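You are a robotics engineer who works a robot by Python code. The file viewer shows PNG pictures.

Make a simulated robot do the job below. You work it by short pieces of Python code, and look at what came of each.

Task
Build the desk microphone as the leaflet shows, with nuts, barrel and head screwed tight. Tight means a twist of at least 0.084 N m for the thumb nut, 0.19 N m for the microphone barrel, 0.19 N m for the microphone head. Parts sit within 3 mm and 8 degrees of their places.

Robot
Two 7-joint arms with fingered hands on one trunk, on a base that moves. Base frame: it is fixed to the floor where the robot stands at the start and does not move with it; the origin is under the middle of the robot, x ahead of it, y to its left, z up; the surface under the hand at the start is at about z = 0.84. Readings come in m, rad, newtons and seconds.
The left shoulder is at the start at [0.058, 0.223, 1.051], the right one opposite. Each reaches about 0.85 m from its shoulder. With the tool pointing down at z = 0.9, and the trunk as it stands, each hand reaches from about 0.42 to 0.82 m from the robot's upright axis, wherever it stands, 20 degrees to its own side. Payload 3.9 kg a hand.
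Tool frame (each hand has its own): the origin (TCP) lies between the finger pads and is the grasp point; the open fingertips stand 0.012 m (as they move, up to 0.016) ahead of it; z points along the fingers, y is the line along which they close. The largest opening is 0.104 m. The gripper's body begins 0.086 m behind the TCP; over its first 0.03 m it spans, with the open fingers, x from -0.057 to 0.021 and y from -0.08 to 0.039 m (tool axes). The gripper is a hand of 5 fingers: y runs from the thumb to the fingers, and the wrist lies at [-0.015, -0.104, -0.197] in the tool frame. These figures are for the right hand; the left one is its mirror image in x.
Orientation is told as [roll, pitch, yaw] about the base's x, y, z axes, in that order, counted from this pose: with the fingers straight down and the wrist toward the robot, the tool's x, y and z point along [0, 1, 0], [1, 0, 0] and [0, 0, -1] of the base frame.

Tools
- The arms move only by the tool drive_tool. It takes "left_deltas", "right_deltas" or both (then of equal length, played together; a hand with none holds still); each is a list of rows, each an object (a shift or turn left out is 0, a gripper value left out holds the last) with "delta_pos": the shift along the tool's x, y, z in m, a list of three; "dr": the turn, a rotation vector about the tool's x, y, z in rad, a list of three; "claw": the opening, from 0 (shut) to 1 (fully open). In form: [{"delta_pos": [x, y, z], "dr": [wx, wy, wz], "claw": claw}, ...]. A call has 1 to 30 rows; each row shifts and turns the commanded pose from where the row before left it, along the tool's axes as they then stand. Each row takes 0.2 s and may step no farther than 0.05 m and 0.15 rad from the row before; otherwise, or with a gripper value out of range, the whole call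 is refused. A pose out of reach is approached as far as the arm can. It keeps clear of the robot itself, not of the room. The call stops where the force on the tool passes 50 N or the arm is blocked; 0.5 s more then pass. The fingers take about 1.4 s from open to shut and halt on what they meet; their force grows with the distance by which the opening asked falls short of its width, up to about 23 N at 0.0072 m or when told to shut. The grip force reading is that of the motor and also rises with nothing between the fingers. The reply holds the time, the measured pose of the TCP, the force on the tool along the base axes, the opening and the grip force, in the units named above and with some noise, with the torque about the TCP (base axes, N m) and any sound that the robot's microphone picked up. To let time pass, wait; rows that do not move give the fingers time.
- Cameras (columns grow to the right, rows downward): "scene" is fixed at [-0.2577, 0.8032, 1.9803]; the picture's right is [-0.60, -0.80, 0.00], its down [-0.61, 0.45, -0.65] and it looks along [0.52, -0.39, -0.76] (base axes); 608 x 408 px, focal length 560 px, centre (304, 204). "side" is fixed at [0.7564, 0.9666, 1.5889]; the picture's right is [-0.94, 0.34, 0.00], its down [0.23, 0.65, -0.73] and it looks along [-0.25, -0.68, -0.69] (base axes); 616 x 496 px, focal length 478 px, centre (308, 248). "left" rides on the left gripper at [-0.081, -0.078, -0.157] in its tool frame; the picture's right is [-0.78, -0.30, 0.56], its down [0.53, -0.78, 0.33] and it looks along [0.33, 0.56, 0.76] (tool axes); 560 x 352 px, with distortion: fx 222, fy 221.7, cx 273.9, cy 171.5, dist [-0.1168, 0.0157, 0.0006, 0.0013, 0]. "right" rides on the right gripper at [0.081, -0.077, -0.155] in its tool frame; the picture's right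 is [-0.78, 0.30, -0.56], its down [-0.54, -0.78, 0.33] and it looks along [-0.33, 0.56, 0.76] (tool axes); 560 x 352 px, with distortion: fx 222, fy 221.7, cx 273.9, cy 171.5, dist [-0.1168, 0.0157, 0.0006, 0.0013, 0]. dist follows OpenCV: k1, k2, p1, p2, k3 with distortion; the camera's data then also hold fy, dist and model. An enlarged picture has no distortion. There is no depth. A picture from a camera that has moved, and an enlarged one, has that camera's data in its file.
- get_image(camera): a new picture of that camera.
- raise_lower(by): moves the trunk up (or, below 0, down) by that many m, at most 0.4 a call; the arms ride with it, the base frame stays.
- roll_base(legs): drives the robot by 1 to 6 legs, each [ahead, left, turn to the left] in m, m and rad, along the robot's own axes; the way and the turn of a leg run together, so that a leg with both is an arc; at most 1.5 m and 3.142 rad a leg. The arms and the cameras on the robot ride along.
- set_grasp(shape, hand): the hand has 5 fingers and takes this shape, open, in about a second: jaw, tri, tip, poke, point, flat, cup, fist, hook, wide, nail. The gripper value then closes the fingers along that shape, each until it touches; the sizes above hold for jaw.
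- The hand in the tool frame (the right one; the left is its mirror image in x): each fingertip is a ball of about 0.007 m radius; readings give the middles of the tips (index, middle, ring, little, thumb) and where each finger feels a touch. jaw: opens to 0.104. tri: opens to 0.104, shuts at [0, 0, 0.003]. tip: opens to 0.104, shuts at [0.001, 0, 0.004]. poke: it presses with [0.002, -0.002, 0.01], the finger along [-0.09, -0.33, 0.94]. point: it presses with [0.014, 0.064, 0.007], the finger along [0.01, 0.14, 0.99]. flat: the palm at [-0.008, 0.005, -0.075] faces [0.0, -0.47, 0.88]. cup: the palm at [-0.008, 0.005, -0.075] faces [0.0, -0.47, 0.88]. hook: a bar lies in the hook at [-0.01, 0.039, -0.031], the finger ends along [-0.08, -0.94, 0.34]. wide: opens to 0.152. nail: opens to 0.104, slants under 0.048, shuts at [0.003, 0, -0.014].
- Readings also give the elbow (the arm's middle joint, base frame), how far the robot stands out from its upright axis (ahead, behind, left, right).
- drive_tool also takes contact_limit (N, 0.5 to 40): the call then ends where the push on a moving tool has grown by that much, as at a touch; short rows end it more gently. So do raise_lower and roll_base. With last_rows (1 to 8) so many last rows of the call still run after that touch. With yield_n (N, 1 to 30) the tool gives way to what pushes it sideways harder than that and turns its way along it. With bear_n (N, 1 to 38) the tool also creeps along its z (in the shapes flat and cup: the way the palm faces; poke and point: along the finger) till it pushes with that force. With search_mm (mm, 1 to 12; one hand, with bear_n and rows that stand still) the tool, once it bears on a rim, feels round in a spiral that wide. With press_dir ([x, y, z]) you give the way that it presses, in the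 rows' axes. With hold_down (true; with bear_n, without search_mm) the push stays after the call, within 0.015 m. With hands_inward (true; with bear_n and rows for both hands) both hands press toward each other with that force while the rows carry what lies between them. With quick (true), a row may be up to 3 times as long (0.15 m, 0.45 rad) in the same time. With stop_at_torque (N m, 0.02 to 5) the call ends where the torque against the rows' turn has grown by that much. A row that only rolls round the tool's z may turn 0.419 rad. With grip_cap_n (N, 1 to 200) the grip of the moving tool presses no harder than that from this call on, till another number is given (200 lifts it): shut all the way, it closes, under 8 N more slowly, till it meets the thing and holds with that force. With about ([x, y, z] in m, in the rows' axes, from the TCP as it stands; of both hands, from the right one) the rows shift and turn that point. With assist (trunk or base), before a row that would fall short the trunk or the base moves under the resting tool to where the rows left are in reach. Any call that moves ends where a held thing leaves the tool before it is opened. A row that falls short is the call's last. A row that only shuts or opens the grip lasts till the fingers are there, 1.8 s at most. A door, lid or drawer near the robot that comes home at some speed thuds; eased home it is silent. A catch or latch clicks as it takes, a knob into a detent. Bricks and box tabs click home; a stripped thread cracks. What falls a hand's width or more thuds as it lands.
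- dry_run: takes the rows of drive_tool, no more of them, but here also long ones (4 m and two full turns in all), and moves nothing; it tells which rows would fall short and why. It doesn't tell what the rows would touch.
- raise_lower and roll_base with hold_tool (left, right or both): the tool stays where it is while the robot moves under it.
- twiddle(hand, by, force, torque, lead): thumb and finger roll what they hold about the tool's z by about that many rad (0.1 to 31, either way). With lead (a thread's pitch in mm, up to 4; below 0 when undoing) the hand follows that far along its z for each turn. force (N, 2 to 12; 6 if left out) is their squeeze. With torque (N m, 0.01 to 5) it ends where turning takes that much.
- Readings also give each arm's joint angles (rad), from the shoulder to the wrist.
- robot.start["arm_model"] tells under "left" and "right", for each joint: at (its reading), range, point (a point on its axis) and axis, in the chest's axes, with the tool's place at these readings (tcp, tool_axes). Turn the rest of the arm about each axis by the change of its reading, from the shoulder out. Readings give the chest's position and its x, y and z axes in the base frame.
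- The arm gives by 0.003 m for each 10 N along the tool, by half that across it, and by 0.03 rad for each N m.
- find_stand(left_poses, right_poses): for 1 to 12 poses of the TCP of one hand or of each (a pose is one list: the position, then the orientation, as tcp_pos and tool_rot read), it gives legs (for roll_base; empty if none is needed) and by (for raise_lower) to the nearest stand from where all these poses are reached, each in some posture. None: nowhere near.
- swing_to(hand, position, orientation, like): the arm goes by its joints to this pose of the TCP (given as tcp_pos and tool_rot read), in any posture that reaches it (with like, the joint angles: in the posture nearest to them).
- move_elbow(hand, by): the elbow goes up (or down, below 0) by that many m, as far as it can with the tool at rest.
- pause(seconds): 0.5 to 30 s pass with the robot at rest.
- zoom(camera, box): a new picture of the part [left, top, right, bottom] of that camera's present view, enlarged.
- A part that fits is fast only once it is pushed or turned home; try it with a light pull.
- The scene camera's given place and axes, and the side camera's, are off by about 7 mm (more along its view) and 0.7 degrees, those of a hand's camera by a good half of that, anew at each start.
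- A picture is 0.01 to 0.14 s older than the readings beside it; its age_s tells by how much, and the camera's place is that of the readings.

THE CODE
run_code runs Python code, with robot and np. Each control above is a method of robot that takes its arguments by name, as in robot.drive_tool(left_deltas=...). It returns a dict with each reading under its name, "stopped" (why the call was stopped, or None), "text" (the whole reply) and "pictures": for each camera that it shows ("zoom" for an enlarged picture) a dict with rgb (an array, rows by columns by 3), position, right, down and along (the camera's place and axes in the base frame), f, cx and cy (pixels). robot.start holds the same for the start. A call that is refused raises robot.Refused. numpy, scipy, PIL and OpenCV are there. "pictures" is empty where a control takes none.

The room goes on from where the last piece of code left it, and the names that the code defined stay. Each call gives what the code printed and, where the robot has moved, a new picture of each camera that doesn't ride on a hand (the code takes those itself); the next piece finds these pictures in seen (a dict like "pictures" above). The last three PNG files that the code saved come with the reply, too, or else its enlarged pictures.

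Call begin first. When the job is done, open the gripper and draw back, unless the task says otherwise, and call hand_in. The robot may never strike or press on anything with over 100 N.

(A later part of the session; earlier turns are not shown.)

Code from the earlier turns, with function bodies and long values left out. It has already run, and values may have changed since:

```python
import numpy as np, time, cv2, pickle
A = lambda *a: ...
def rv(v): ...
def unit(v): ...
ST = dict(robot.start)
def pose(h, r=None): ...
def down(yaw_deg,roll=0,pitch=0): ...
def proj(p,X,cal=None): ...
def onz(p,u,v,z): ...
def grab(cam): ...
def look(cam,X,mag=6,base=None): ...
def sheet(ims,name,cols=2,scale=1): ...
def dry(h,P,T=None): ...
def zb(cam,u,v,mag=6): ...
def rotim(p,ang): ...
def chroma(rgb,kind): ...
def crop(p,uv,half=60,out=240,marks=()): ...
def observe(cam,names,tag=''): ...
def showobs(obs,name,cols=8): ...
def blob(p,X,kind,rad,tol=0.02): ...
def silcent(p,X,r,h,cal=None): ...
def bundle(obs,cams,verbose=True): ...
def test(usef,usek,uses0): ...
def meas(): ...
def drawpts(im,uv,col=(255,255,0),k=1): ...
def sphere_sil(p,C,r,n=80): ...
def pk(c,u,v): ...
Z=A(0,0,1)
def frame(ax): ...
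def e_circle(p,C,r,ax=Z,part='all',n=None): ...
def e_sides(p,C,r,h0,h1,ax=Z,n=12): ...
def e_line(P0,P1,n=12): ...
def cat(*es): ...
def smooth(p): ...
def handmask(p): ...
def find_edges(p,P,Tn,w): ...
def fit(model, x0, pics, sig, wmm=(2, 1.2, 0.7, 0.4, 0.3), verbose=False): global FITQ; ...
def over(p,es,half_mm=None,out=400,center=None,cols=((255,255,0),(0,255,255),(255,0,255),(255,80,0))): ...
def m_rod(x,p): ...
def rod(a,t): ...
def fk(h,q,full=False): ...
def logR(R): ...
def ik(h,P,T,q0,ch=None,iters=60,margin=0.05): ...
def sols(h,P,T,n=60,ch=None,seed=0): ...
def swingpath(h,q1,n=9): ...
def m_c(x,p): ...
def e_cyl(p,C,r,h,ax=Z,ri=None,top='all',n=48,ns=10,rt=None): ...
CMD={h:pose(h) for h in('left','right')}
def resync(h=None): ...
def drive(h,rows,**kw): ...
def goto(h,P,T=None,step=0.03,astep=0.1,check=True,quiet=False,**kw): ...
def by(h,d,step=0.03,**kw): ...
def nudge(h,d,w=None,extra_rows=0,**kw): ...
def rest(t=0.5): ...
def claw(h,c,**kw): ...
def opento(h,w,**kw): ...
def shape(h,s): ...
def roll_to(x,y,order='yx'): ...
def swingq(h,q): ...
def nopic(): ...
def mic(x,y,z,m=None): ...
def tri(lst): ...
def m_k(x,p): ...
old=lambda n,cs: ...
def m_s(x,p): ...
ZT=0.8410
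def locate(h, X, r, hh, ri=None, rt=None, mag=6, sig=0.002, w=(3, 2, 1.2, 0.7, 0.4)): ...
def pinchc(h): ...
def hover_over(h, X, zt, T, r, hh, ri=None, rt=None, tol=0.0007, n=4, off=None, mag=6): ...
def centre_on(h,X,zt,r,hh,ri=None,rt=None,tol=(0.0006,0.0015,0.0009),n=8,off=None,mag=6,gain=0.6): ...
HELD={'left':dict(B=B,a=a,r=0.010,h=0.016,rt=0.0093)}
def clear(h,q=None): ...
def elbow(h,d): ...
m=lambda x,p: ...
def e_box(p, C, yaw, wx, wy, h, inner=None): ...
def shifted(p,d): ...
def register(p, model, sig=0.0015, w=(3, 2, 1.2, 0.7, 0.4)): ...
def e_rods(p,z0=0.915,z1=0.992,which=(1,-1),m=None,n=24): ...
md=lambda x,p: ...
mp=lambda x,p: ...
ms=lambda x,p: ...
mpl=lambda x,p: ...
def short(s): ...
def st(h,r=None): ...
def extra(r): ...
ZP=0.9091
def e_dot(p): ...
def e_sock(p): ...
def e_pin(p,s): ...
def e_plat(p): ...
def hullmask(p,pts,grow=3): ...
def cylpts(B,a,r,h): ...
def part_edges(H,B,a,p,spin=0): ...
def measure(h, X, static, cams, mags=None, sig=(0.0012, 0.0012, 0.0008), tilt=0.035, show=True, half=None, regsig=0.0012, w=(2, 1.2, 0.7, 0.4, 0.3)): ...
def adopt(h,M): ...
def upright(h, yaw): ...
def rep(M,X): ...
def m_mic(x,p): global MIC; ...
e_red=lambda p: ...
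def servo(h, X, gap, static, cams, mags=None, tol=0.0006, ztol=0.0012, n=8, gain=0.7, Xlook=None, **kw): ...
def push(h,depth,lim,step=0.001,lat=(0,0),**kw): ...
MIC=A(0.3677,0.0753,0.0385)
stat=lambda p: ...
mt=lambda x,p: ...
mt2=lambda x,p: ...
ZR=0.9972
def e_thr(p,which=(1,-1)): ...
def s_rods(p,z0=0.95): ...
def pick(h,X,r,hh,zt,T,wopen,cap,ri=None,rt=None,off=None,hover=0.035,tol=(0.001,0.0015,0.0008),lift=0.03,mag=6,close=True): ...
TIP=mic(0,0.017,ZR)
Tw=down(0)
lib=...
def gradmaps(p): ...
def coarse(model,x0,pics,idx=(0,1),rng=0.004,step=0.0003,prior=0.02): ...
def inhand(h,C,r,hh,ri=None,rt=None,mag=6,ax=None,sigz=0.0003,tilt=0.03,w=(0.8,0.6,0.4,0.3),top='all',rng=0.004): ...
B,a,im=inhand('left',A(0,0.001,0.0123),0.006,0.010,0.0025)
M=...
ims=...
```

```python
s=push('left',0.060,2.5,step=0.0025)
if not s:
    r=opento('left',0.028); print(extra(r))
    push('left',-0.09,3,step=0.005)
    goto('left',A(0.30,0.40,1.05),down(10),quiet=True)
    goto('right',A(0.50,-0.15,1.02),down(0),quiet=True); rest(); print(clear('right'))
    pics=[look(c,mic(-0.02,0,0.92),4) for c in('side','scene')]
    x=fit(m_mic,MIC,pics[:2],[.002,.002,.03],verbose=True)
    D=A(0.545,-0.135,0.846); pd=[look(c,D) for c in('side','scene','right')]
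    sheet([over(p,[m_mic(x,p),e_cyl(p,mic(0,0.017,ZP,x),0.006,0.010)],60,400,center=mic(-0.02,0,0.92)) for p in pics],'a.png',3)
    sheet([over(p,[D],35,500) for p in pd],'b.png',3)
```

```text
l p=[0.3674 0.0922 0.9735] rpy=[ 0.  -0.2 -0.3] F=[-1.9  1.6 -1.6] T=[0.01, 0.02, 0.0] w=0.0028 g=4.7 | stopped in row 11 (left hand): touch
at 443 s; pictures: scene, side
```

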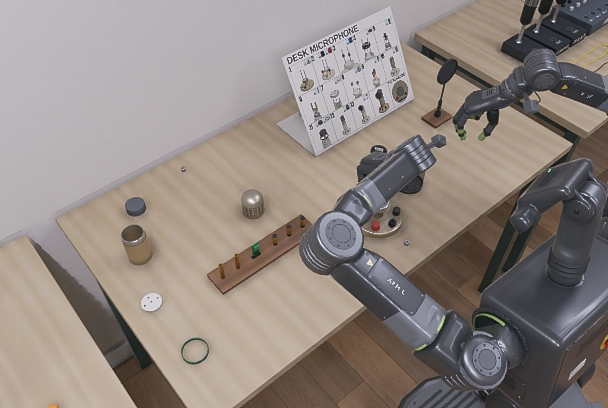

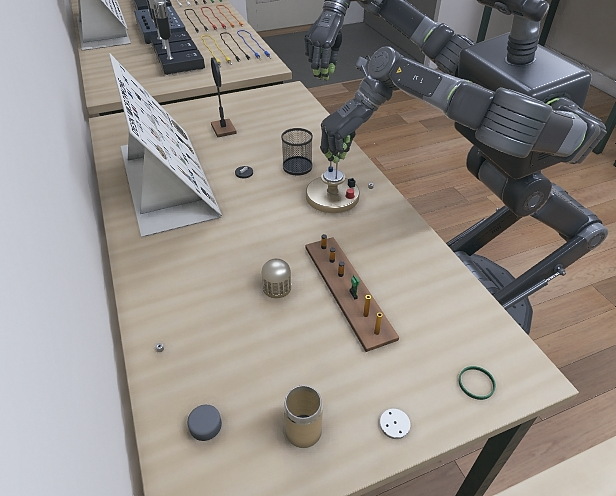

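```python
lib = r'''
def force(h):
    return np.array(ST.get(h+'_mean force',ST[h+'_contact_force']))
def slide(h,zend,lim=2.5,step=0.0025,tries=5,k=0.0005):
    # go down to the TCP height zend, giving way to sideways forces
    for i in range(tries):
        F=force(h); d=pose(h)[0][2]-zend
        if d<0.0015: return None
        lat=np.clip(F[:2]*k,-0.0012,0.0012) if np.linalg.norm(F[:2])>0.9 else (0,0)
        s=push(h,d,lim,step=step,lat=lat)
        if not s: return None
        if force(h)[2]>1.5*max(1,np.linalg.norm(force(h)[:2])): return s
    return s
'''
open('lib10.py','a').write(lib); exec(lib)
s=slide('left',0.936)
if not s:
    r=opento('left',0.028); print(extra(r))
    push('left',-0.09,3,step=0.005)
    goto('left',A(0.30,0.40,1.05),down(10),quiet=True)
    goto('right',A(0.50,-0.15,1.02),down(0),quiet=True); rest(); print(clear('right'))
    pics=[look(c,mic(-0.02,0,0.92),4) for c in('side','scene')]
    x=fit(m_mic,MIC,pics[:2],[.002,.002,.03],verbose=True)
    D=A(0.545,-0.135,0.846); pd=[look(c,D) for c in('side','scene','right')]
    sheet([over(p,[m_mic(x,p),e_cyl(p,mic(0,0.017,ZP,x),0.006,0.010)],60,400,center=mic(-0.02,0,0.92)) for p in pics],'a.png',3)
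    sheet([over(p,[D],35,500) for p in pd],'b.png',3)
```

```text
l p=[0.3674 0.0942 0.9347] rpy=[-0.1 -0.3 -0.3] F=[-0.1 -0.8  0.5] T=[0.0, 0.0, 0.01] w=0.0032 g=4.0 | None 

l p=[0.3647 0.0942 1.0259] rpy=[-0.1 -0.3 -0.3] F=[-0.  -0.2 -0.4] T=[0.0, 0.01, -0.01] w=0.0284 g=0.1 | None 
cup 219mm
fit [0.3678 0.0753 0.0408] support [0.82, 0.87]
at 460 s; pictures: scene, side, a.png, b.png
```

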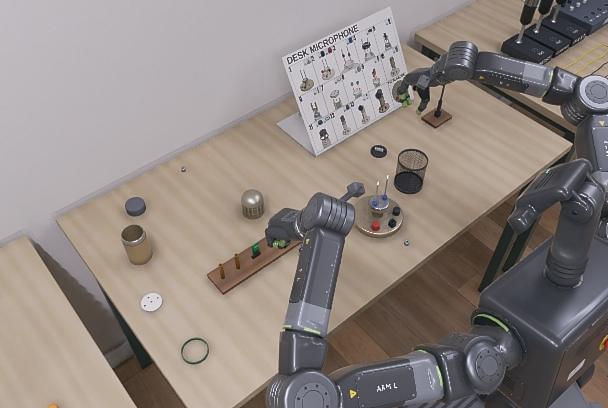

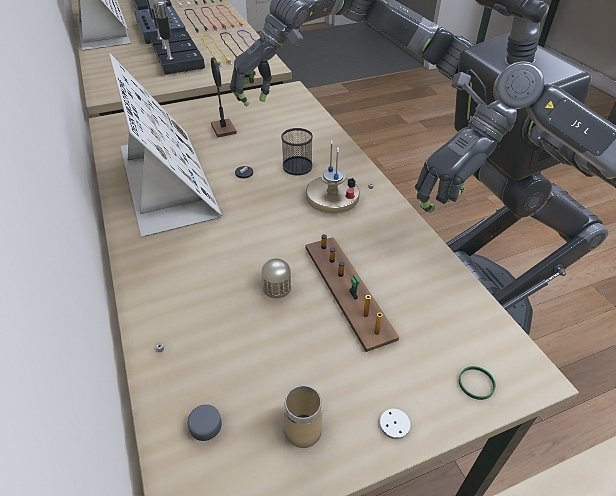

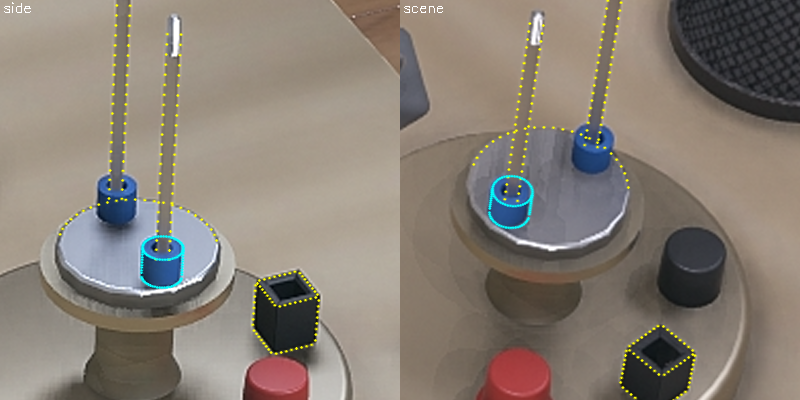

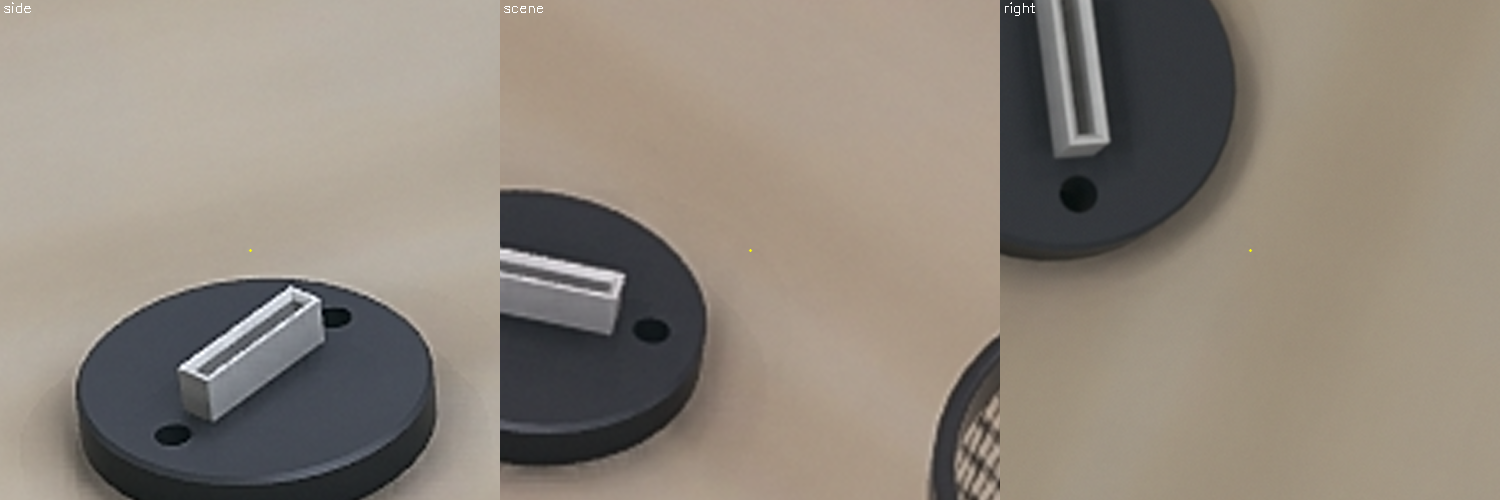

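```python
D=A(0.551,-0.104,0.846); pd=[look(c,D) for c in('side','scene')]+[look('right',D,5)]
def e_disc(p,B,a,yaw,r=0.023,hh=0.006,rh=0.0025,box=(0.0052,0.0235,0.008)):
    # yaw: direction of the line of the holes
    u=unit(np.cross(np.cross(a,A(np.cos(yaw),np.sin(yaw),0)),a))
    es=[e_cyl(p,B,r,hh,a,n=72,ns=3)]+[e_circle(p,B+a*hh+s*0.017*u,rh,a,n=20) for s in(1,-1)]
    if box: es.append(e_box(p,B+a*hh,yaw-np.pi/2,*box))
    return cat(*es)
m=lambda x,p: e_disc(p,A(x[0],x[1],ZT),Z,x[2],x[3],x[4],x[5],x[6:9])
best=None
for yaw in np.radians([35,45,55]):
    x=coarse(m,[D[0],D[1],yaw,0.023,0.006,0.0025,0.0052,0.0235,0.008],pd,rng=0.006,step=0.0005)
    x=fit(m,x,pd,[.002,.002,.2,.002,.002,.0005,.001,.002,.002],verbose=True)
    if best is None or sum(FITQ)>best[0]: best=(sum(FITQ),x)
x=best[1]; XD=x.copy()
sheet([over(p,m(x,p),30,500) for p in pd],'a.png',3)
```

```text
Traceback (most recent call last):
  File "code63", line 12, in <module>
    x=coarse(m,[D[0],D[1],yaw,0.023,0.006,0.0025,0.0052,0.0235,0.008],pd,rng=0.006,step=0.0005)
  File "code63", line 9, in <lambda>
    m=lambda x,p: e_disc(p,A(x[0],x[1],ZT),Z,x[2],x[3],x[4],x[5],x[6:9])
                  ~~~~~~^^^^^^^^^^^^^^^^^^^^^^^^^^^^^^^^^^^^^^^^^^^^^^^^
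  File "code63", line 7, in e_disc
    if box: es.append(e_box(p,B+a*hh,yaw-np.pi/2,*box))
       ^^^
ValueError: The truth value of an array with more than one element is ambiguous. Use a.any() or a.all()
at 460 s; pictures: 1098_zoom.png, 1099_zoom.png, 1101_zoom.png
```

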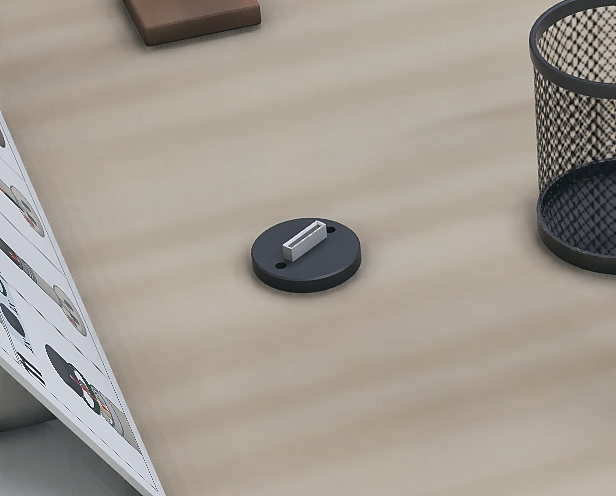

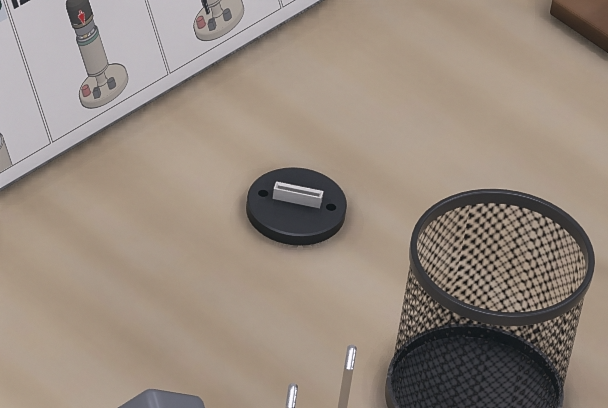

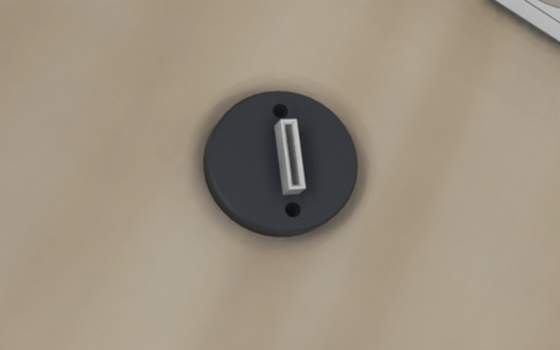

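```python
h1,e1=tri([(pd[0],280,265),(pd[1],263,193),(pd[2],280,110)]); h2,e2=tri([(pd[0],330,229),(pd[1],331,207),(pd[2],293,209)]); print(h1,e1,h2,e2)
lib = r'''
def e_disc(p,B,a,yaw,r=0.023,hh=0.006,rh=0.0025,box=(0.0052,0.0235,0.008)):
    # yaw: direction of the line of the holes
    u=unit(np.cross(np.cross(a,A(np.cos(yaw),np.sin(yaw),0)),a))
    es=[e_cyl(p,B,r,hh,a,n=72,ns=3)]+[e_circle(p,B+a*hh+s*0.017*u,rh,a,n=20) for s in(1,-1)]
    if box is not None:
        e=e_box(p,B+Z*hh,yaw-np.pi/2,*box); w=np.cross(Z,a); Rw=rv(w); es.append(((e[0]-B)@Rw.T+B,e[1]@Rw.T))
    return cat(*es)
'''
open('lib10.py','a').write(lib); exec(lib)
c=(h1+h2)/2; yaw=np.arctan2(*(h1-h2)[1::-1])
x=fit(m,[c[0],c[1],yaw,0.0245,0.007,0.0025,0.006,0.024,0.008],pd,[.002,.002,.1,.002,.002,.0005,.001,.002,.002],verbose=True); XD=x.copy(); print(np.degrees(x[2]))
sheet([over(p,m(x,p),30,500) for p in pd],'a.png',3)
```

```text
[ 0.5668 -0.0905  0.8492] [0.2 0.1 0.2] [ 0.5389 -0.1102  0.8494] [0.  0.1 0. ]
fit [ 0.5529 -0.1004  0.6194  0.0243  0.0076  0.0024  0.0051  0.0237  0.0077] support [0.56, 0.67, 0.75]
35.48913759621899
at 460 s; pictures: a.png
```

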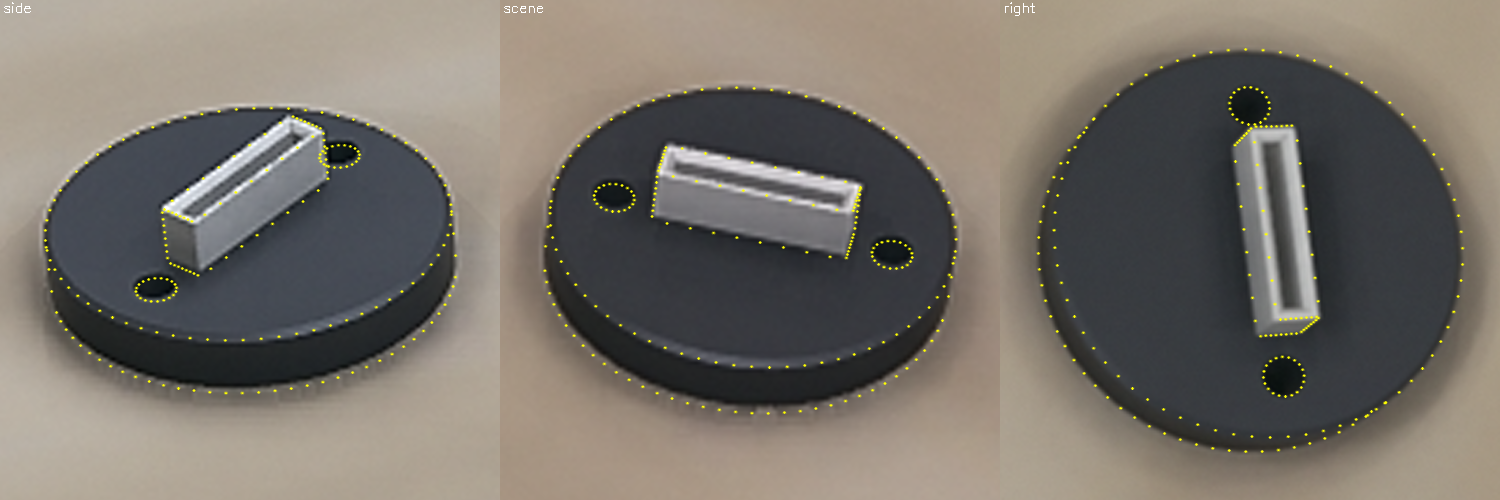

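```python
DISC=dict(r=0.0241,hh=0.007,rh=0.0024,box=(0.0051,0.0237,0.0077))
def locate_disc(h,X,yaw,geo,mag=4,z=None):
    p=look(h,X+A(0,0,0.005),mag)
    m=lambda x,p: e_disc(p,A(x[0],x[1],X[2]),Z,x[2],**geo)
    x=coarse(m,[X[0],X[1],yaw],[p],rng=0.004,step=0.0004); x=fit(m,x,[p],[.002,.002,.05],(1,0.7,0.4,0.3))
    return A(x[0],x[1],X[2]),x[2],over(p,m(x,p),38,400),FITQ[0]
T1=down(-10); OFFD=A(0,-0.001,0.0037)
opento('right',0.064)
X=A(XD[0],XD[1],0.8418)
goto('right',A(X[0],X[1],0.90)-T1@OFFD,T1); rest(); print(clear('right'),ST['right_fingertips'])
Xr,yw,im,q=locate_disc('right',X,XD[2],DISC); print(Xr,np.degrees(yw),q)
goto('right',A(Xr[0],Xr[1],0.855)-T1@OFFD,T1,step=0.008,contact_limit=3); rest()
Xr,yw,im2,q=locate_disc('right',Xr,yw,DISC); P,T=pose('right'); print(T.T@(Xr-P),np.degrees(yw),q)
sheet([im,im2,over(look('side',P+A(-0.05,0,0.05),2.5),[P],110,400,center=P+A(-0.05,0,0.05))],'a.png',3)
```

```text
r p=[ 0.5546 -0.0986  0.9056] rpy=[ 0.3  0.  -9.7] F=[ 0.4 -0.1  0.3] T=[0.02, -0.01, 0.0] w=0.063 g=0.1 
cup 98mm [[0.0094, 0.0389, 0.0038], [-0.0092, 0.0394, 0.0043], [-0.0249, -0.0078, -0.0547], [-0.0363, -0.0081, -0.0615], [0.0003, -0.0402, 0.003]]
[ 0.5536 -0.1001  0.8418] 36.32549819872438 0.69
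r p=[ 0.5535 -0.0987  0.8584] rpy=[  0.2   0.1 -10.2] F=[-0.3  0.2  0.1] T=[-0.04, -0.04, -0.05] w=0.063 g=0.1 
[-0.0019  0.0002  0.0166] 37.16473951496197 0.56
at 466 s; pictures: scene, side, a.png
```

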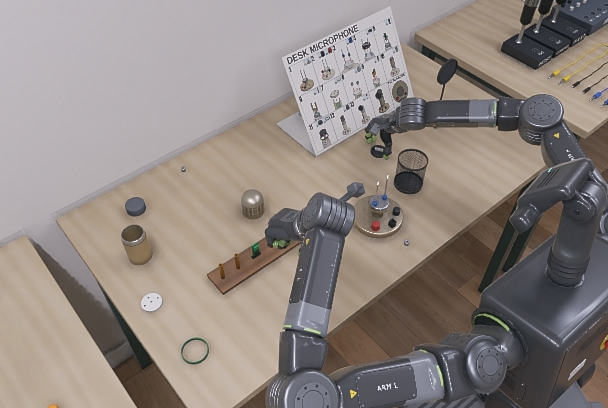

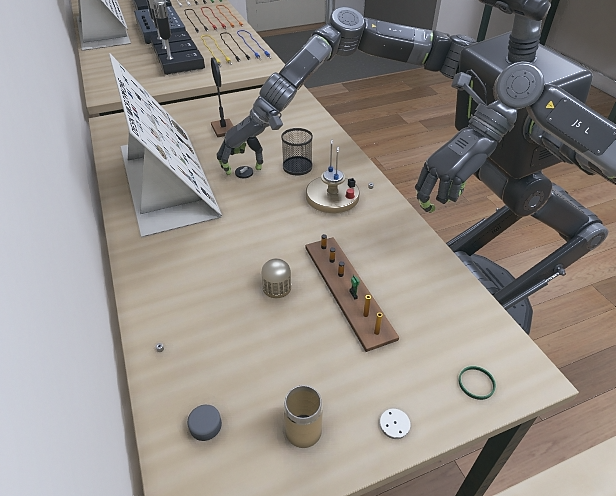

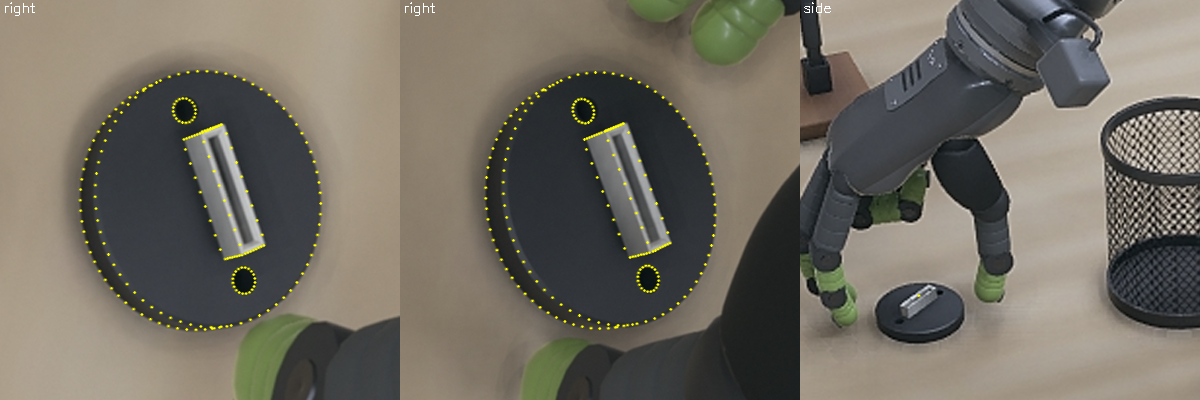

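```python
d=T@A(-0.0017,0.0005,0)
push('right',0.010,2.5,step=0.001,lat=d[:2])
Xr,yw,im,q=locate_disc('right',Xr,yw,DISC); P,T=pose('right'); C0=T.T@(Xr-P); print(C0,np.degrees(yw),q)
r=claw('right',0,grip_cap_n=7); rest(); print(st('right'),ST['right_touch'],ST['right_fingertips'])
Xr,yw,im2,q=locate_disc('right',Xr,yw,DISC); P,T=pose('right'); C0=T.T@(Xr-P); print(C0,np.degrees(yw),q)
sheet([im,im2,over(look('side',P),[P],45,400)],'a.png',3)
```

```text
r p=[ 0.5547 -0.1014  0.8524] rpy=[  0.2  -0.1 -10.2] F=[0.  0.  0.7] T=[-0.02, -0.06, 0.0] w=0.0633 g=0.1 | stopped in row 10 (right hand): touch 
[ 0.     -0.0018  0.0106] 36.616963852951336 0.46
r p=[ 0.5547 -0.1013  0.8526] rpy=[  0.2   0.2 -10.2] F=[0.3 0.2 1.1] T=[0.02, 0.02, 0.03] w=0.043 g=7.0 [[0.0069, 0.0228, 0.0044], [-0.007, 0.0234, 0.004], None, None, [-0.0009, -0.0241, 0.0043]] [[0.0097, 0.0281, 0.0042], [-0.0085, 0.0276, 0.0041], [-0.0242, -0.0074, -0.061], [-0.0357, -0.0083, -0.0673], [-0.0003, -0.0303, 0.0047]]
[-0.0007  0.0008  0.0108] 35.71551606407922 0.38
at 471 s; pictures: scene, side, a.png
```

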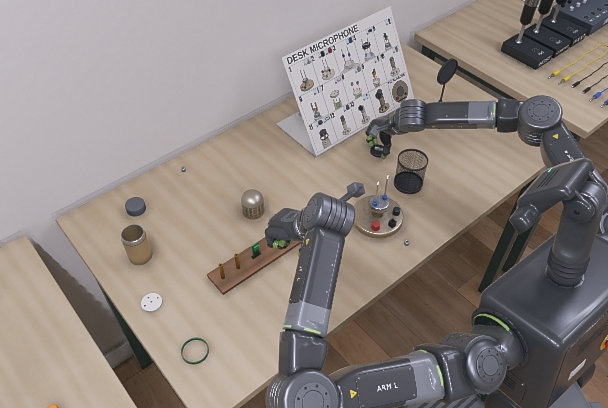

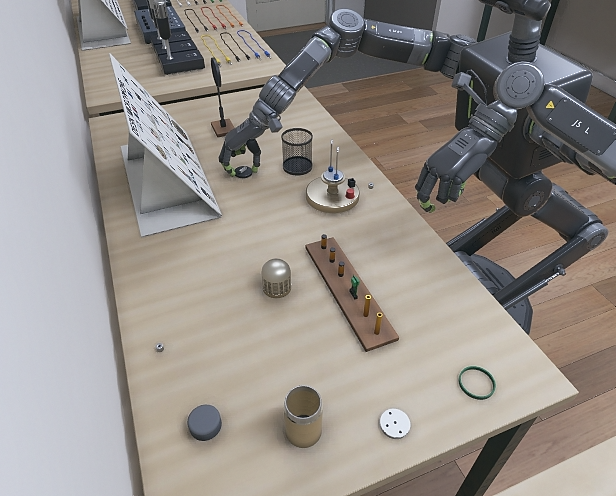

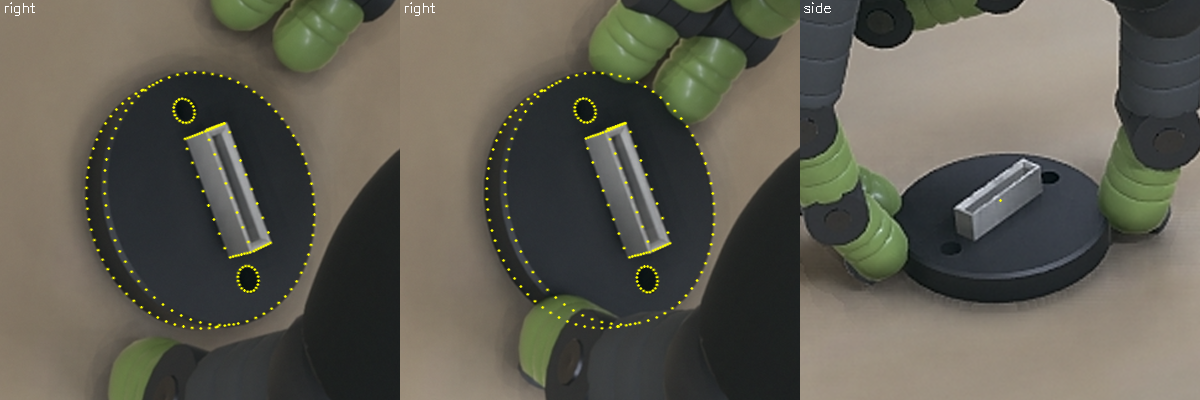

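```python
lib = r'''
def hold_disc(h,B,a,u,geo,edges=None):
    H=dict(B=B,a=a,u=u,r=geo['r'],h=geo['hh'],geo=geo)
    def model(p,Bw,aw,spin):
        uw=pose(h)[1]@H['u']; return (edges or e_disc)(p,Bw,aw,np.arctan2(uw[1],uw[0])+spin,**geo)
    H['model']=model; HELD[h]=H
def held_yaw(h,spin=0):
    uw=pose(h)[1]@HELD[h]['u']; return np.arctan2(uw[1],uw[0])+spin
def adopt(h,M):
    P,T=pose(h); own=M['own'] if M['own'] is not None else 0
    H=HELD[h]; H['B']=T.T@(M['B']+own-P); H['a']=T.T@M['a']
    if 'u' in H: H['u']=T.T@rod(Z,M['spin'])@T@H['u']
def refit(h,cams,mags=None,sig=(0.0015,0.0015,0.0007),tilt=0.05,w=(1.5,1,0.7,0.4,0.3),half=None,rng=0):
    # held part, without a static model: other cameras get a free shift
    H=HELD[h]; P,T=pose(h); B0=P+T@H['B']; a0=T@H['a']; mags=mags or {}
    pics=[look(c,B0+a0*H['h']/2,mags.get(c,6)) for c in cams]; pics=[p for p in pics if p]
    def un(x):
        a=unit(a0+A(x[3],x[4],0)); return B0+a0*H['h']/2+x[:3]-a*H['h']/2,a
    def m(x,p):
        B,a=un(x); return part_edges(H,B+(0 if p['cam']==h else x[6:9]),a,p,x[5])
    x=np.zeros(9)
    if rng: x=coarse(m,x,pics[:1],rng=rng)
    if len(pics)>1: x=coarse(m,x,pics[1:],idx=(6,7,8),rng=0.0021,step=0.0007)
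    x=fit(m,x,pics,[*sig,tilt,tilt,0.05,0.0008,0.0008,0.0008],w); B,a=un(x)
    adopt(h,dict(B=B,a=a,own=None,spin=x[5]))
    print(' refit: B',(H['B']*1000).round(2),'tilt in tool',np.degrees(H['a'][:2]).round(1),'in room',np.degrees(a[:2]).round(1),'spin',round(np.degrees(x[5]),1),'shift',(x[6:]*1000).round(1),'q',FITQ)
    return [over(p,m(x,p),half or max(H['r'],H['h']/2)*1600,400) for p in pics]
'''
open('lib10.py','a').write(lib); exec(lib)
hold_disc('right',C0,T.T@Z,T.T@A(np.cos(yw),np.sin(yw),0),DISC)
by('right',A(0,0,0.02),0.006); rest()
ims=refit('right',['right','side','scene'],{'right':4}); print(st('right'))
sheet(ims,'a.png',3)
```

```text
r p=[ 0.555  -0.1006  0.8723] rpy=[  0.2   0.1 -10.2] F=[ 0.5  0.4 -1. ] T=[0.03, -0.02, 0.0] w=0.0335 g=7.3 
 refit: B [ 0.01 -0.09 11.11] tilt in tool [-0.9 -0. ] in room [-0.1 -1. ] spin 0.7 shift [-0.5 -1.2 -1.3] q [0.07, 0.25, 0.19]
r p=[ 0.5551 -0.1007  0.8724] rpy=[  0.2   0.1 -10.2] F=[-0.4  0.3 -0. ] T=[0.0, 0.0, 0.04] w=0.0335 g=7.3
at 473 s; pictures: scene, side, a.png
```

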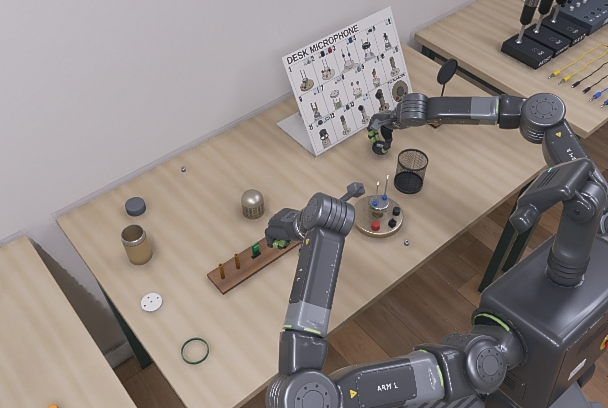

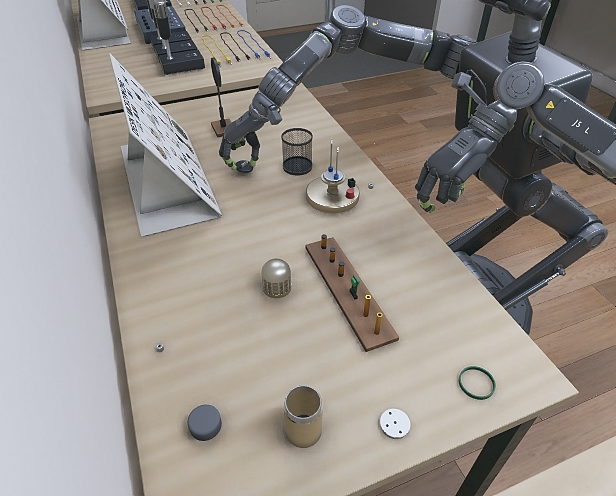

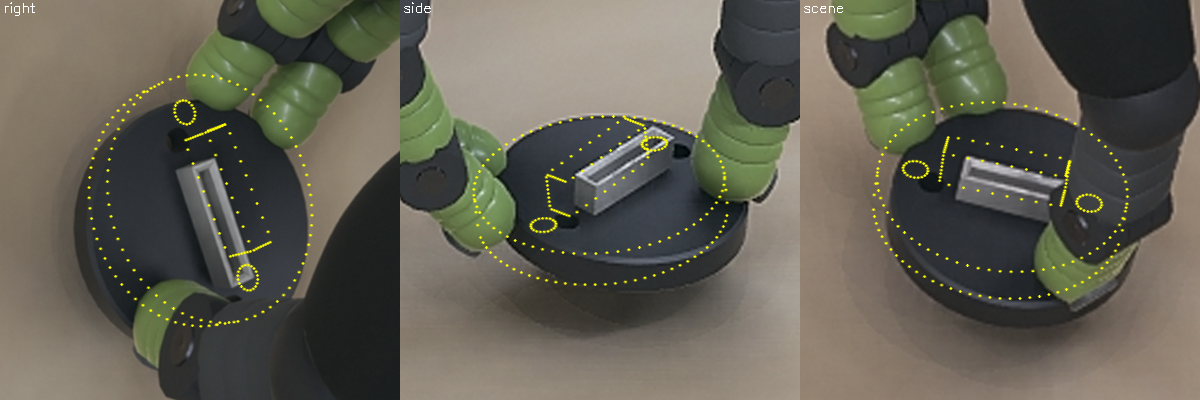

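```python
print(ST['right_touch'],ST['right_fingertips'])
push('right',0.02,2.0,step=0.002)
p1=look('side',pose('right')[0])
r=opento('right',0.064); print(extra(r)); rest(); print(st('right'))
P,T=pose('right')
sheet([over(p,[P],45,400) for p in [p1,look('side',P),look('right',P,3.5)]],'a.png',3)
```

```text
[[0.0055, 0.018, 0.0039], [-0.0069, 0.019, 0.0041], None, None, [-0.0045, -0.0274, 0.0107]] [[0.008, 0.0236, 0.004], [-0.0086, 0.0241, 0.004], [-0.0256, -0.0041, -0.0651], [-0.037, -0.0065, -0.0706], [0.0, -0.0254, 0.0025]]
r p=[ 0.5557 -0.1014  0.8585] rpy=[  0.2   0.1 -10.2] F=[-0.2  0.1 -0.1] T=[-0.02, -0.02, -0.01] w=0.0336 g=6.1 | stopped in row 9 (right hand): touch 

r p=[ 0.5555 -0.1016  0.8586] rpy=[  0.2   0.1 -10.2] F=[-0.1 -0.5  0.2] T=[0.01, -0.01, -0.02] w=0.0649 g=0.1
at 478 s; pictures: scene, side, a.png
```

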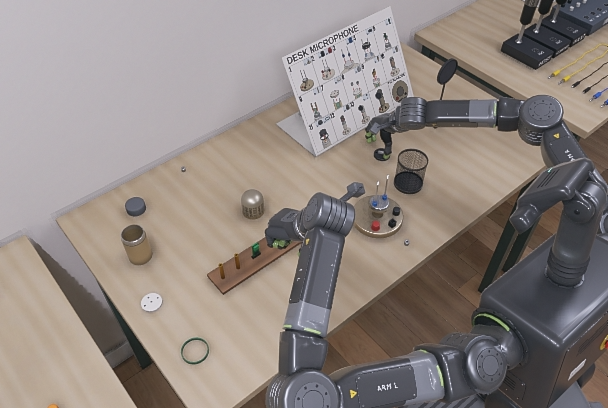

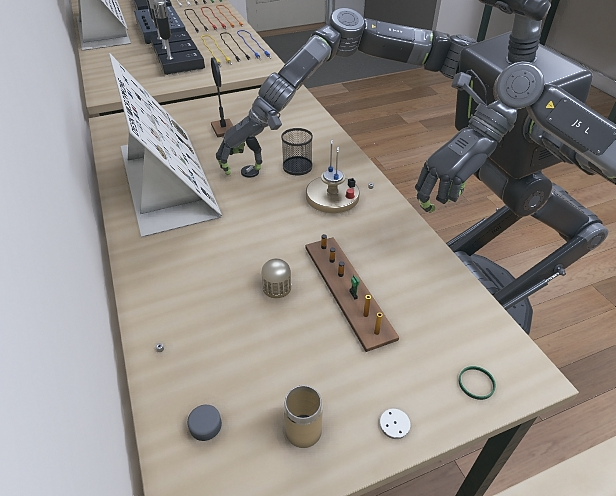

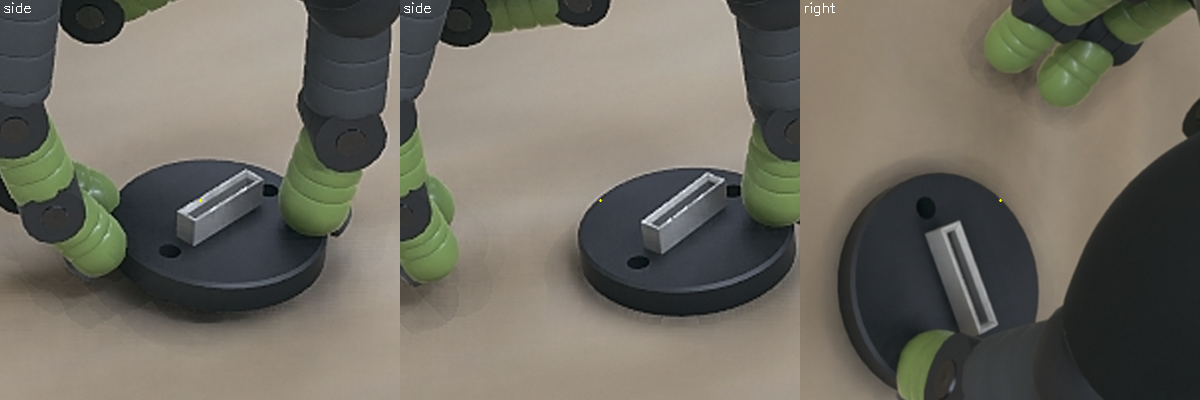

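```python
by('right',A(0,0,0.08),0.01,quiet=True)
goto('right',A(0.53,-0.10,0.96),down(-12),quiet=True)
shape('right','nail'); ims=[]
for w in [0.066,0.058,0.052,0.048,0.044,0.02]:
    opento('right',w); rest(); P,T=pose('right'); t=np.array(ST['right_fingertips']); print(w,ST['right_grip_width'],t[0],t[4])
    ims.append(over(look('side',P),[np.array([P+T@t[0],P+T@t[4],P])],50,400,center=P+A(0,0,0.012)))
opento('right',0.06)
sheet(ims,'a.png',3)
```

```text
0.066 0.0653 [ 0.0003  0.0394 -0.0001] [-0.0015 -0.0409 -0.0027]
0.058 0.0583 [ 0.0002  0.036  -0.0076] [ 0.0002 -0.037  -0.0071]
0.052 0.0527 [ 0.0009  0.0331 -0.0113] [ 0.0003 -0.0335 -0.011 ]
0.048 0.0478 [ 0.0013  0.0313 -0.0148] [ 0.0009 -0.032  -0.0139]
0.044 0.0441 [ 0.0005  0.0292 -0.0144] [ 0.0013 -0.03   -0.0152]
0.02 0.0198 [ 0.0028  0.0159 -0.0134] [ 0.003  -0.0178 -0.015 ]
at 494 s; pictures: scene, side, a.png
```

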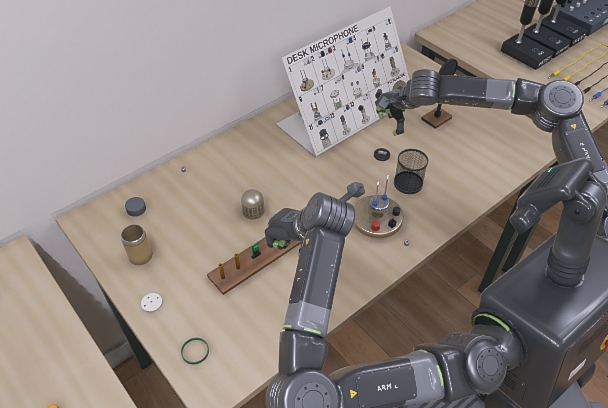

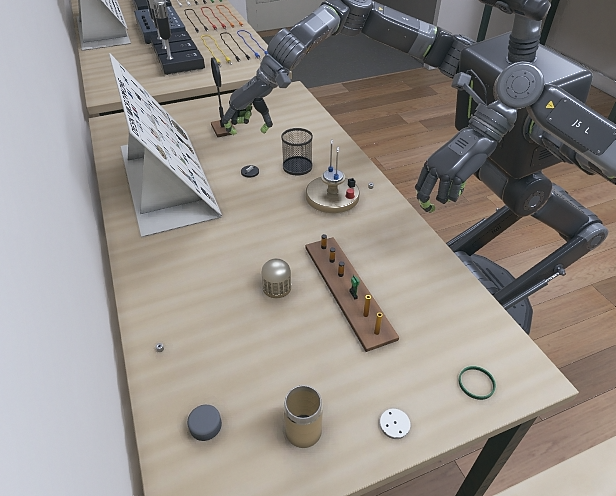

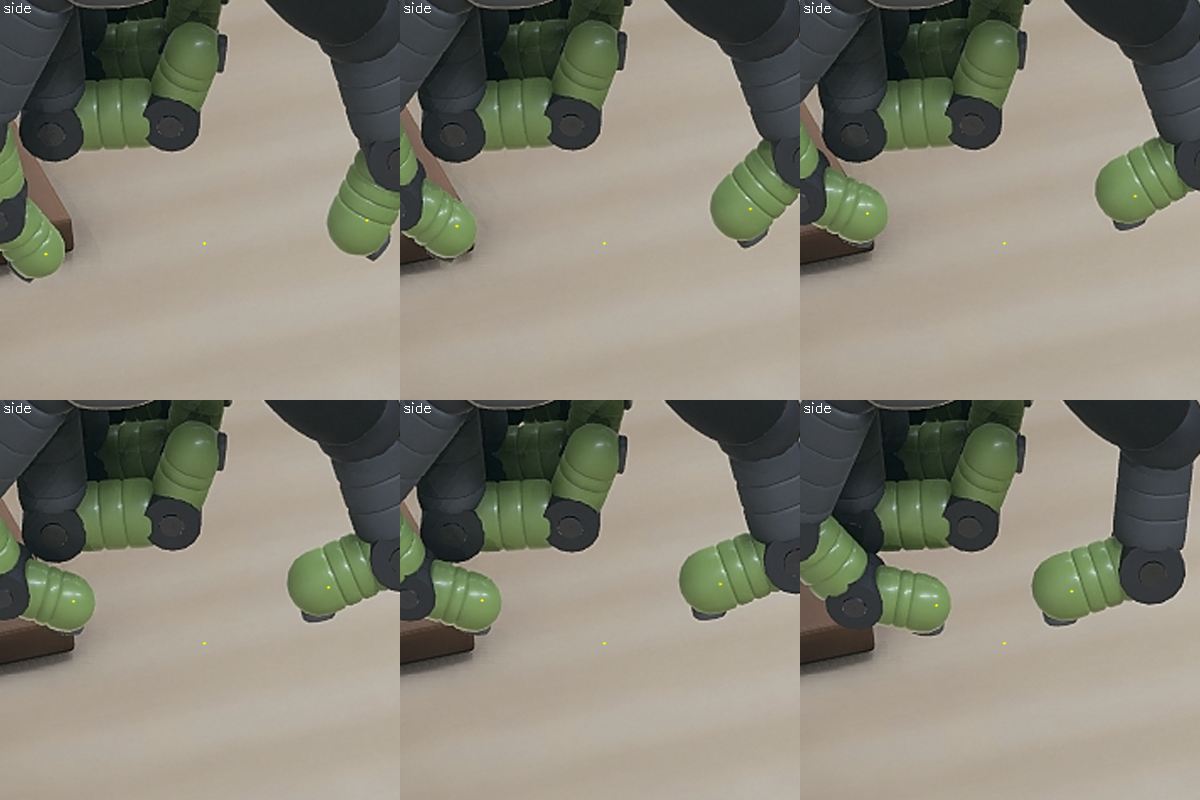

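```python
shape('right','tri'); opento('right',0.060); rest()
pd=[look(c,A(0.538,-0.10,0.846)) for c in('side','scene')]
m=lambda x,p: e_disc(p,A(x[0],x[1],x[3]),Z,x[2],**DISC)
x=coarse(m,[0.538,-0.10,np.radians(37),0.8418],pd,rng=0.012,step=0.0006); x=fit(m,x,pd,[.002,.002,.1,.001],verbose=True); print(np.degrees(x[2]))
X=A(x[0],x[1],0.8418); yw=x[2]
T1=down(-10)@rod(A(1,0,0),np.radians(-1.5)); print((T1@A(0,-0.03,0))[2]*1000,'mm thumb height change')
goto('right',A(X[0],X[1],0.875)-T1@OFFD,T1,step=0.015); rest()
Xr,yw,im,q=locate_disc('right',X,yw,DISC); print(Xr,np.degrees(yw),q)
sheet([over(p,m(x,p),35,400) for p in pd]+[im],'a.png',3)
```

```text
fit [ 0.5373 -0.0986  0.6282  0.8419] support [0.67, 0.82]
35.991276533674466
-0.7853084492361946 mm thumb height change
r p=[ 0.5377 -0.0984  0.8779] rpy=[-0.4 -1.6 -9.6] F=[ 0.5 -0.2  0.4] T=[-0.05, 0.0, 0.01] w=0.0604 g=0.0 
[ 0.5379 -0.0979  0.8418] 37.221678295394184 0.66
at 499 s; pictures: scene, side, a.png
```

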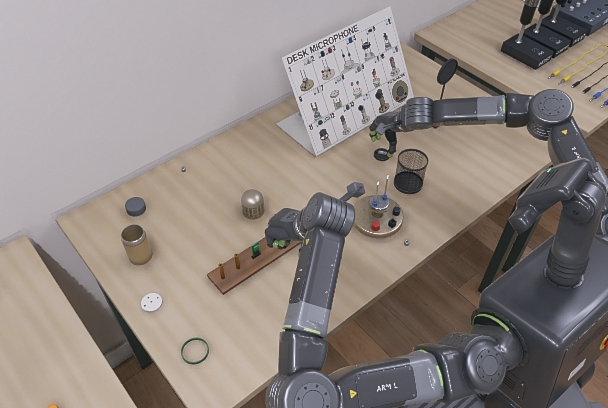

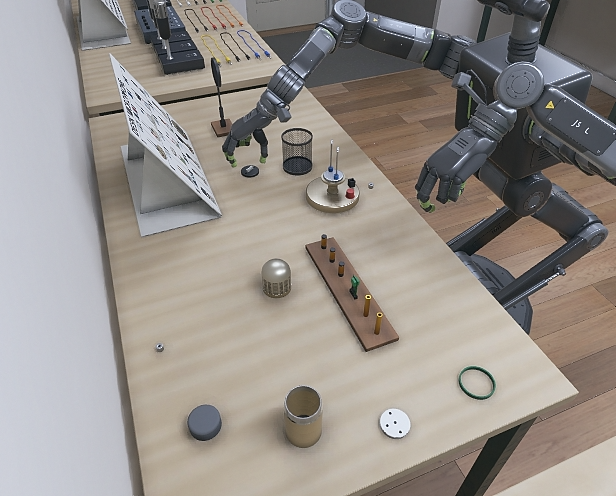

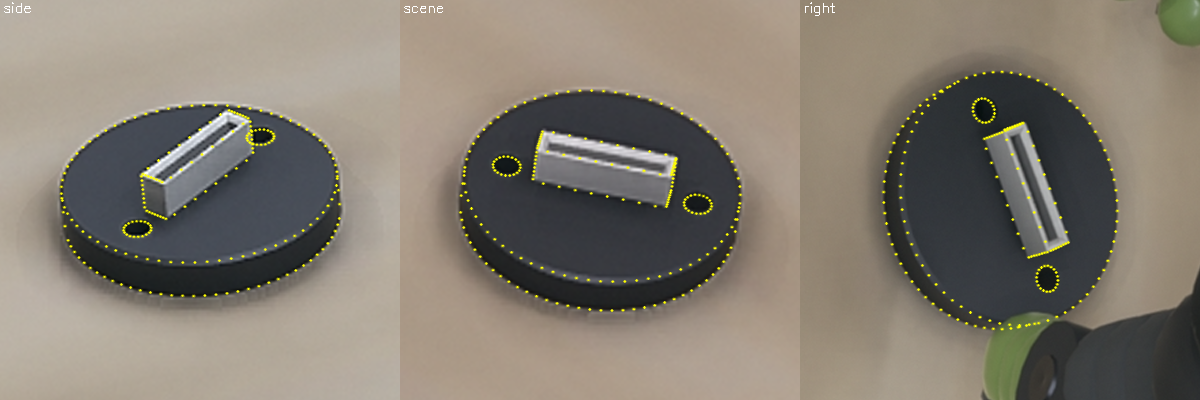

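```python
goto('right',A(Xr[0],Xr[1],0.854)-T1@OFFD,T1,step=0.008,contact_limit=3); rest()
Xr,yw,im,q=locate_disc('right',Xr,yw,DISC); P,T=pose('right'); e=T.T@(Xr-P); print(e)
push('right',0.010,2.5,step=0.001,lat=(T@A(e[0],e[1]+0.0005,0))[:2]*0.8); print(ST['right_touch'] if 'right_touch' in ST else None,ST['right_fingertips'])
r=drive('right',[{}]*6,bear_n=6); print(st('right'),extra(r),ST.get('right_touch'),ST['right_fingertips'])
P,T=pose('right'); sheet([over(look('side',P),[P],50,500),over(look('scene',P),[P],50,500)],'a.png',3)
```

```text
r p=[ 0.5391 -0.0975  0.8568] rpy=[  0.1  -1.7 -10.1] F=[-0.2  1.   1.1] T=[-0.01, 0.0, -0.02] w=0.0604 g=0.0 
[ 0.    -0.001  0.015]
r p=[ 0.5389 -0.0987  0.8532] rpy=[ -0.1  -1.8 -10.2] F=[ 0.2 -0.2  0.4] T=[0.0, 0.01, 0.01] w=0.0601 g=0.1 | stopped in row 7 (right hand): touch 
[None, None, None, None, [0.0045, -0.0421, 0.0128]] [[0.0075, 0.0369, 0.0046], [-0.009, 0.0379, 0.0044], [-0.0251, -0.0064, -0.0552], [-0.0352, -0.0081, -0.0608], [0.0001, -0.0383, 0.0036]]
r p=[ 0.5386 -0.0982  0.8519] rpy=[  0.1  -1.6 -10.1] F=[ 0.7 -0.7  5.2] T=[0.03, 0.2, 0.0] w=0.0603 g=0.1  [None, None, None, None, [0.0035, -0.0429, 0.0111]] [[0.0075, 0.0369, 0.0046], [-0.009, 0.0379, 0.0044], [-0.0251, -0.0064, -0.0552], [-0.0352, -0.0081, -0.0608], [0.0001, -0.0383, 0.0036]]
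at 505 s; pictures: scene, side, a.png
```

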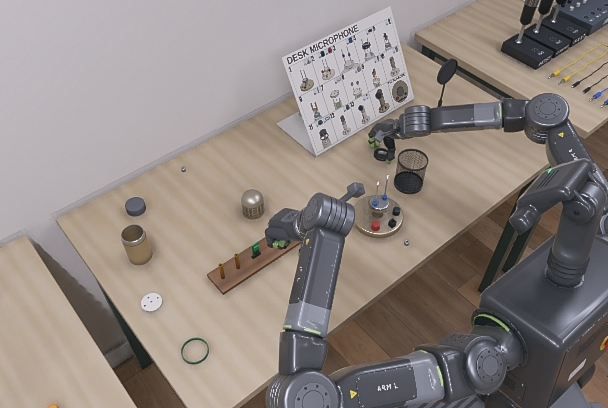

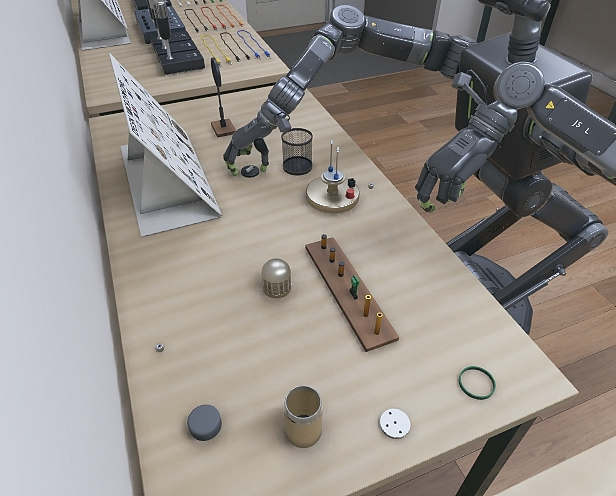

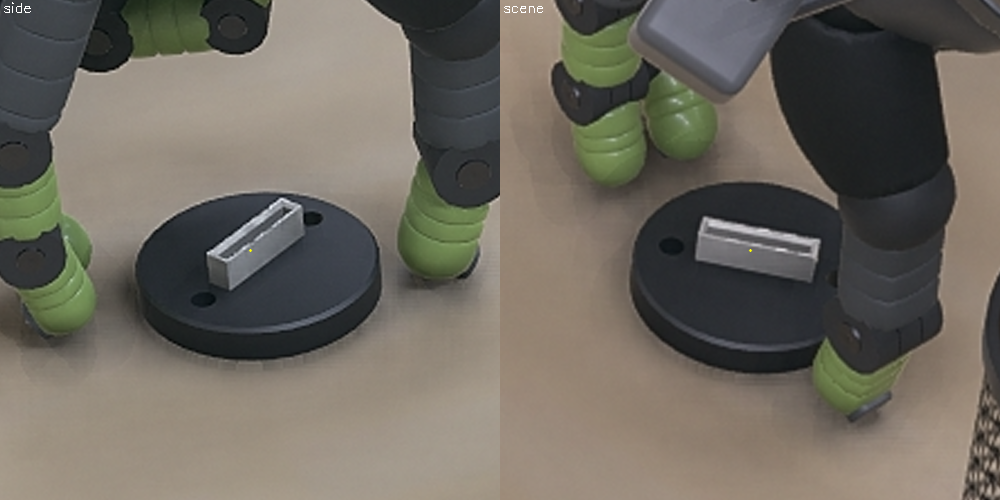

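```python
by('right',A(0,0,0.002),quiet=True); rest(); print(st('right'))
claw('right',0,grip_cap_n=3); rest(); print(st('right'),ST.get('right_touch'))
z=CMD['right'][0][2]
for P in [A(0.53,-0.17,z),A(0.50,-0.235,z)]:
    r=goto('right',P,None,step=0.008,contact_limit=5)
    if r['stopped']: break
opento('right',0.062); by('right',A(0,0,0.04),0.01,quiet=True)
shape('right','nail'); opento('right',0.054); rest(); print(ST['right_fingertips'],clear('right'))
P,T=pose('right'); X=A(P[0],P[1],0.8418)
pd=[look(c,X+A(0,0,0.005)) for c in('side','scene')]+[look('right',X,4)]
x=coarse(m,[X[0],X[1],np.radians(36),0.8418],pd,rng=0.012,step=0.0006); x=fit(m,x,pd,[.002,.002,.1,.001],verbose=True); print(np.degrees(x[2]))
sheet([over(p,m(x,p),40,400) for p in pd],'a.png',3)
```

```text
r p=[ 0.5385 -0.0995  0.852 ] rpy=[  0.1  -1.3 -10. ] F=[ 0.4 -0.1  2.2] T=[0.05, 0.11, -0.01] w=0.0603 g=0.0
r p=[ 0.5385 -0.0984  0.852 ] rpy=[  0.1  -1.3 -10.1] F=[-0.7  0.2  2.4] T=[0.05, 0.14, 0.02] w=0.0426 g=2.9 [[0.0067, 0.0197, 0.0049], [-0.0078, 0.0203, 0.0058], None, None, [0.0025, -0.033, 0.0079]]
r p=[ 0.5326 -0.1695  0.8517] rpy=[  0.2  -1.4 -10.1] F=[-0.3  0.5  3.8] T=[0.06, 0.16, -0.07] w=0.0425 g=3.7 
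r p=[ 0.5    -0.235   0.8522] rpy=[  0.1  -1.4 -10.1] F=[0.3 1.  2.6] T=[0.04, 0.02, -0.01] w=0.0422 g=3.5 
[[0.0015, 0.0341, -0.0105], [-0.0094, -0.0041, -0.0474], [-0.0254, -0.0067, -0.0555], [-0.0359, -0.0077, -0.0623], [0.0002, -0.0349, -0.0092]] cup 125mm
fit [ 0.4995 -0.2351  0.6344  0.8419] support [0.67, 0.6, 0.23]
36.34984949300814
at 521 s; pictures: scene, side, a.png
```

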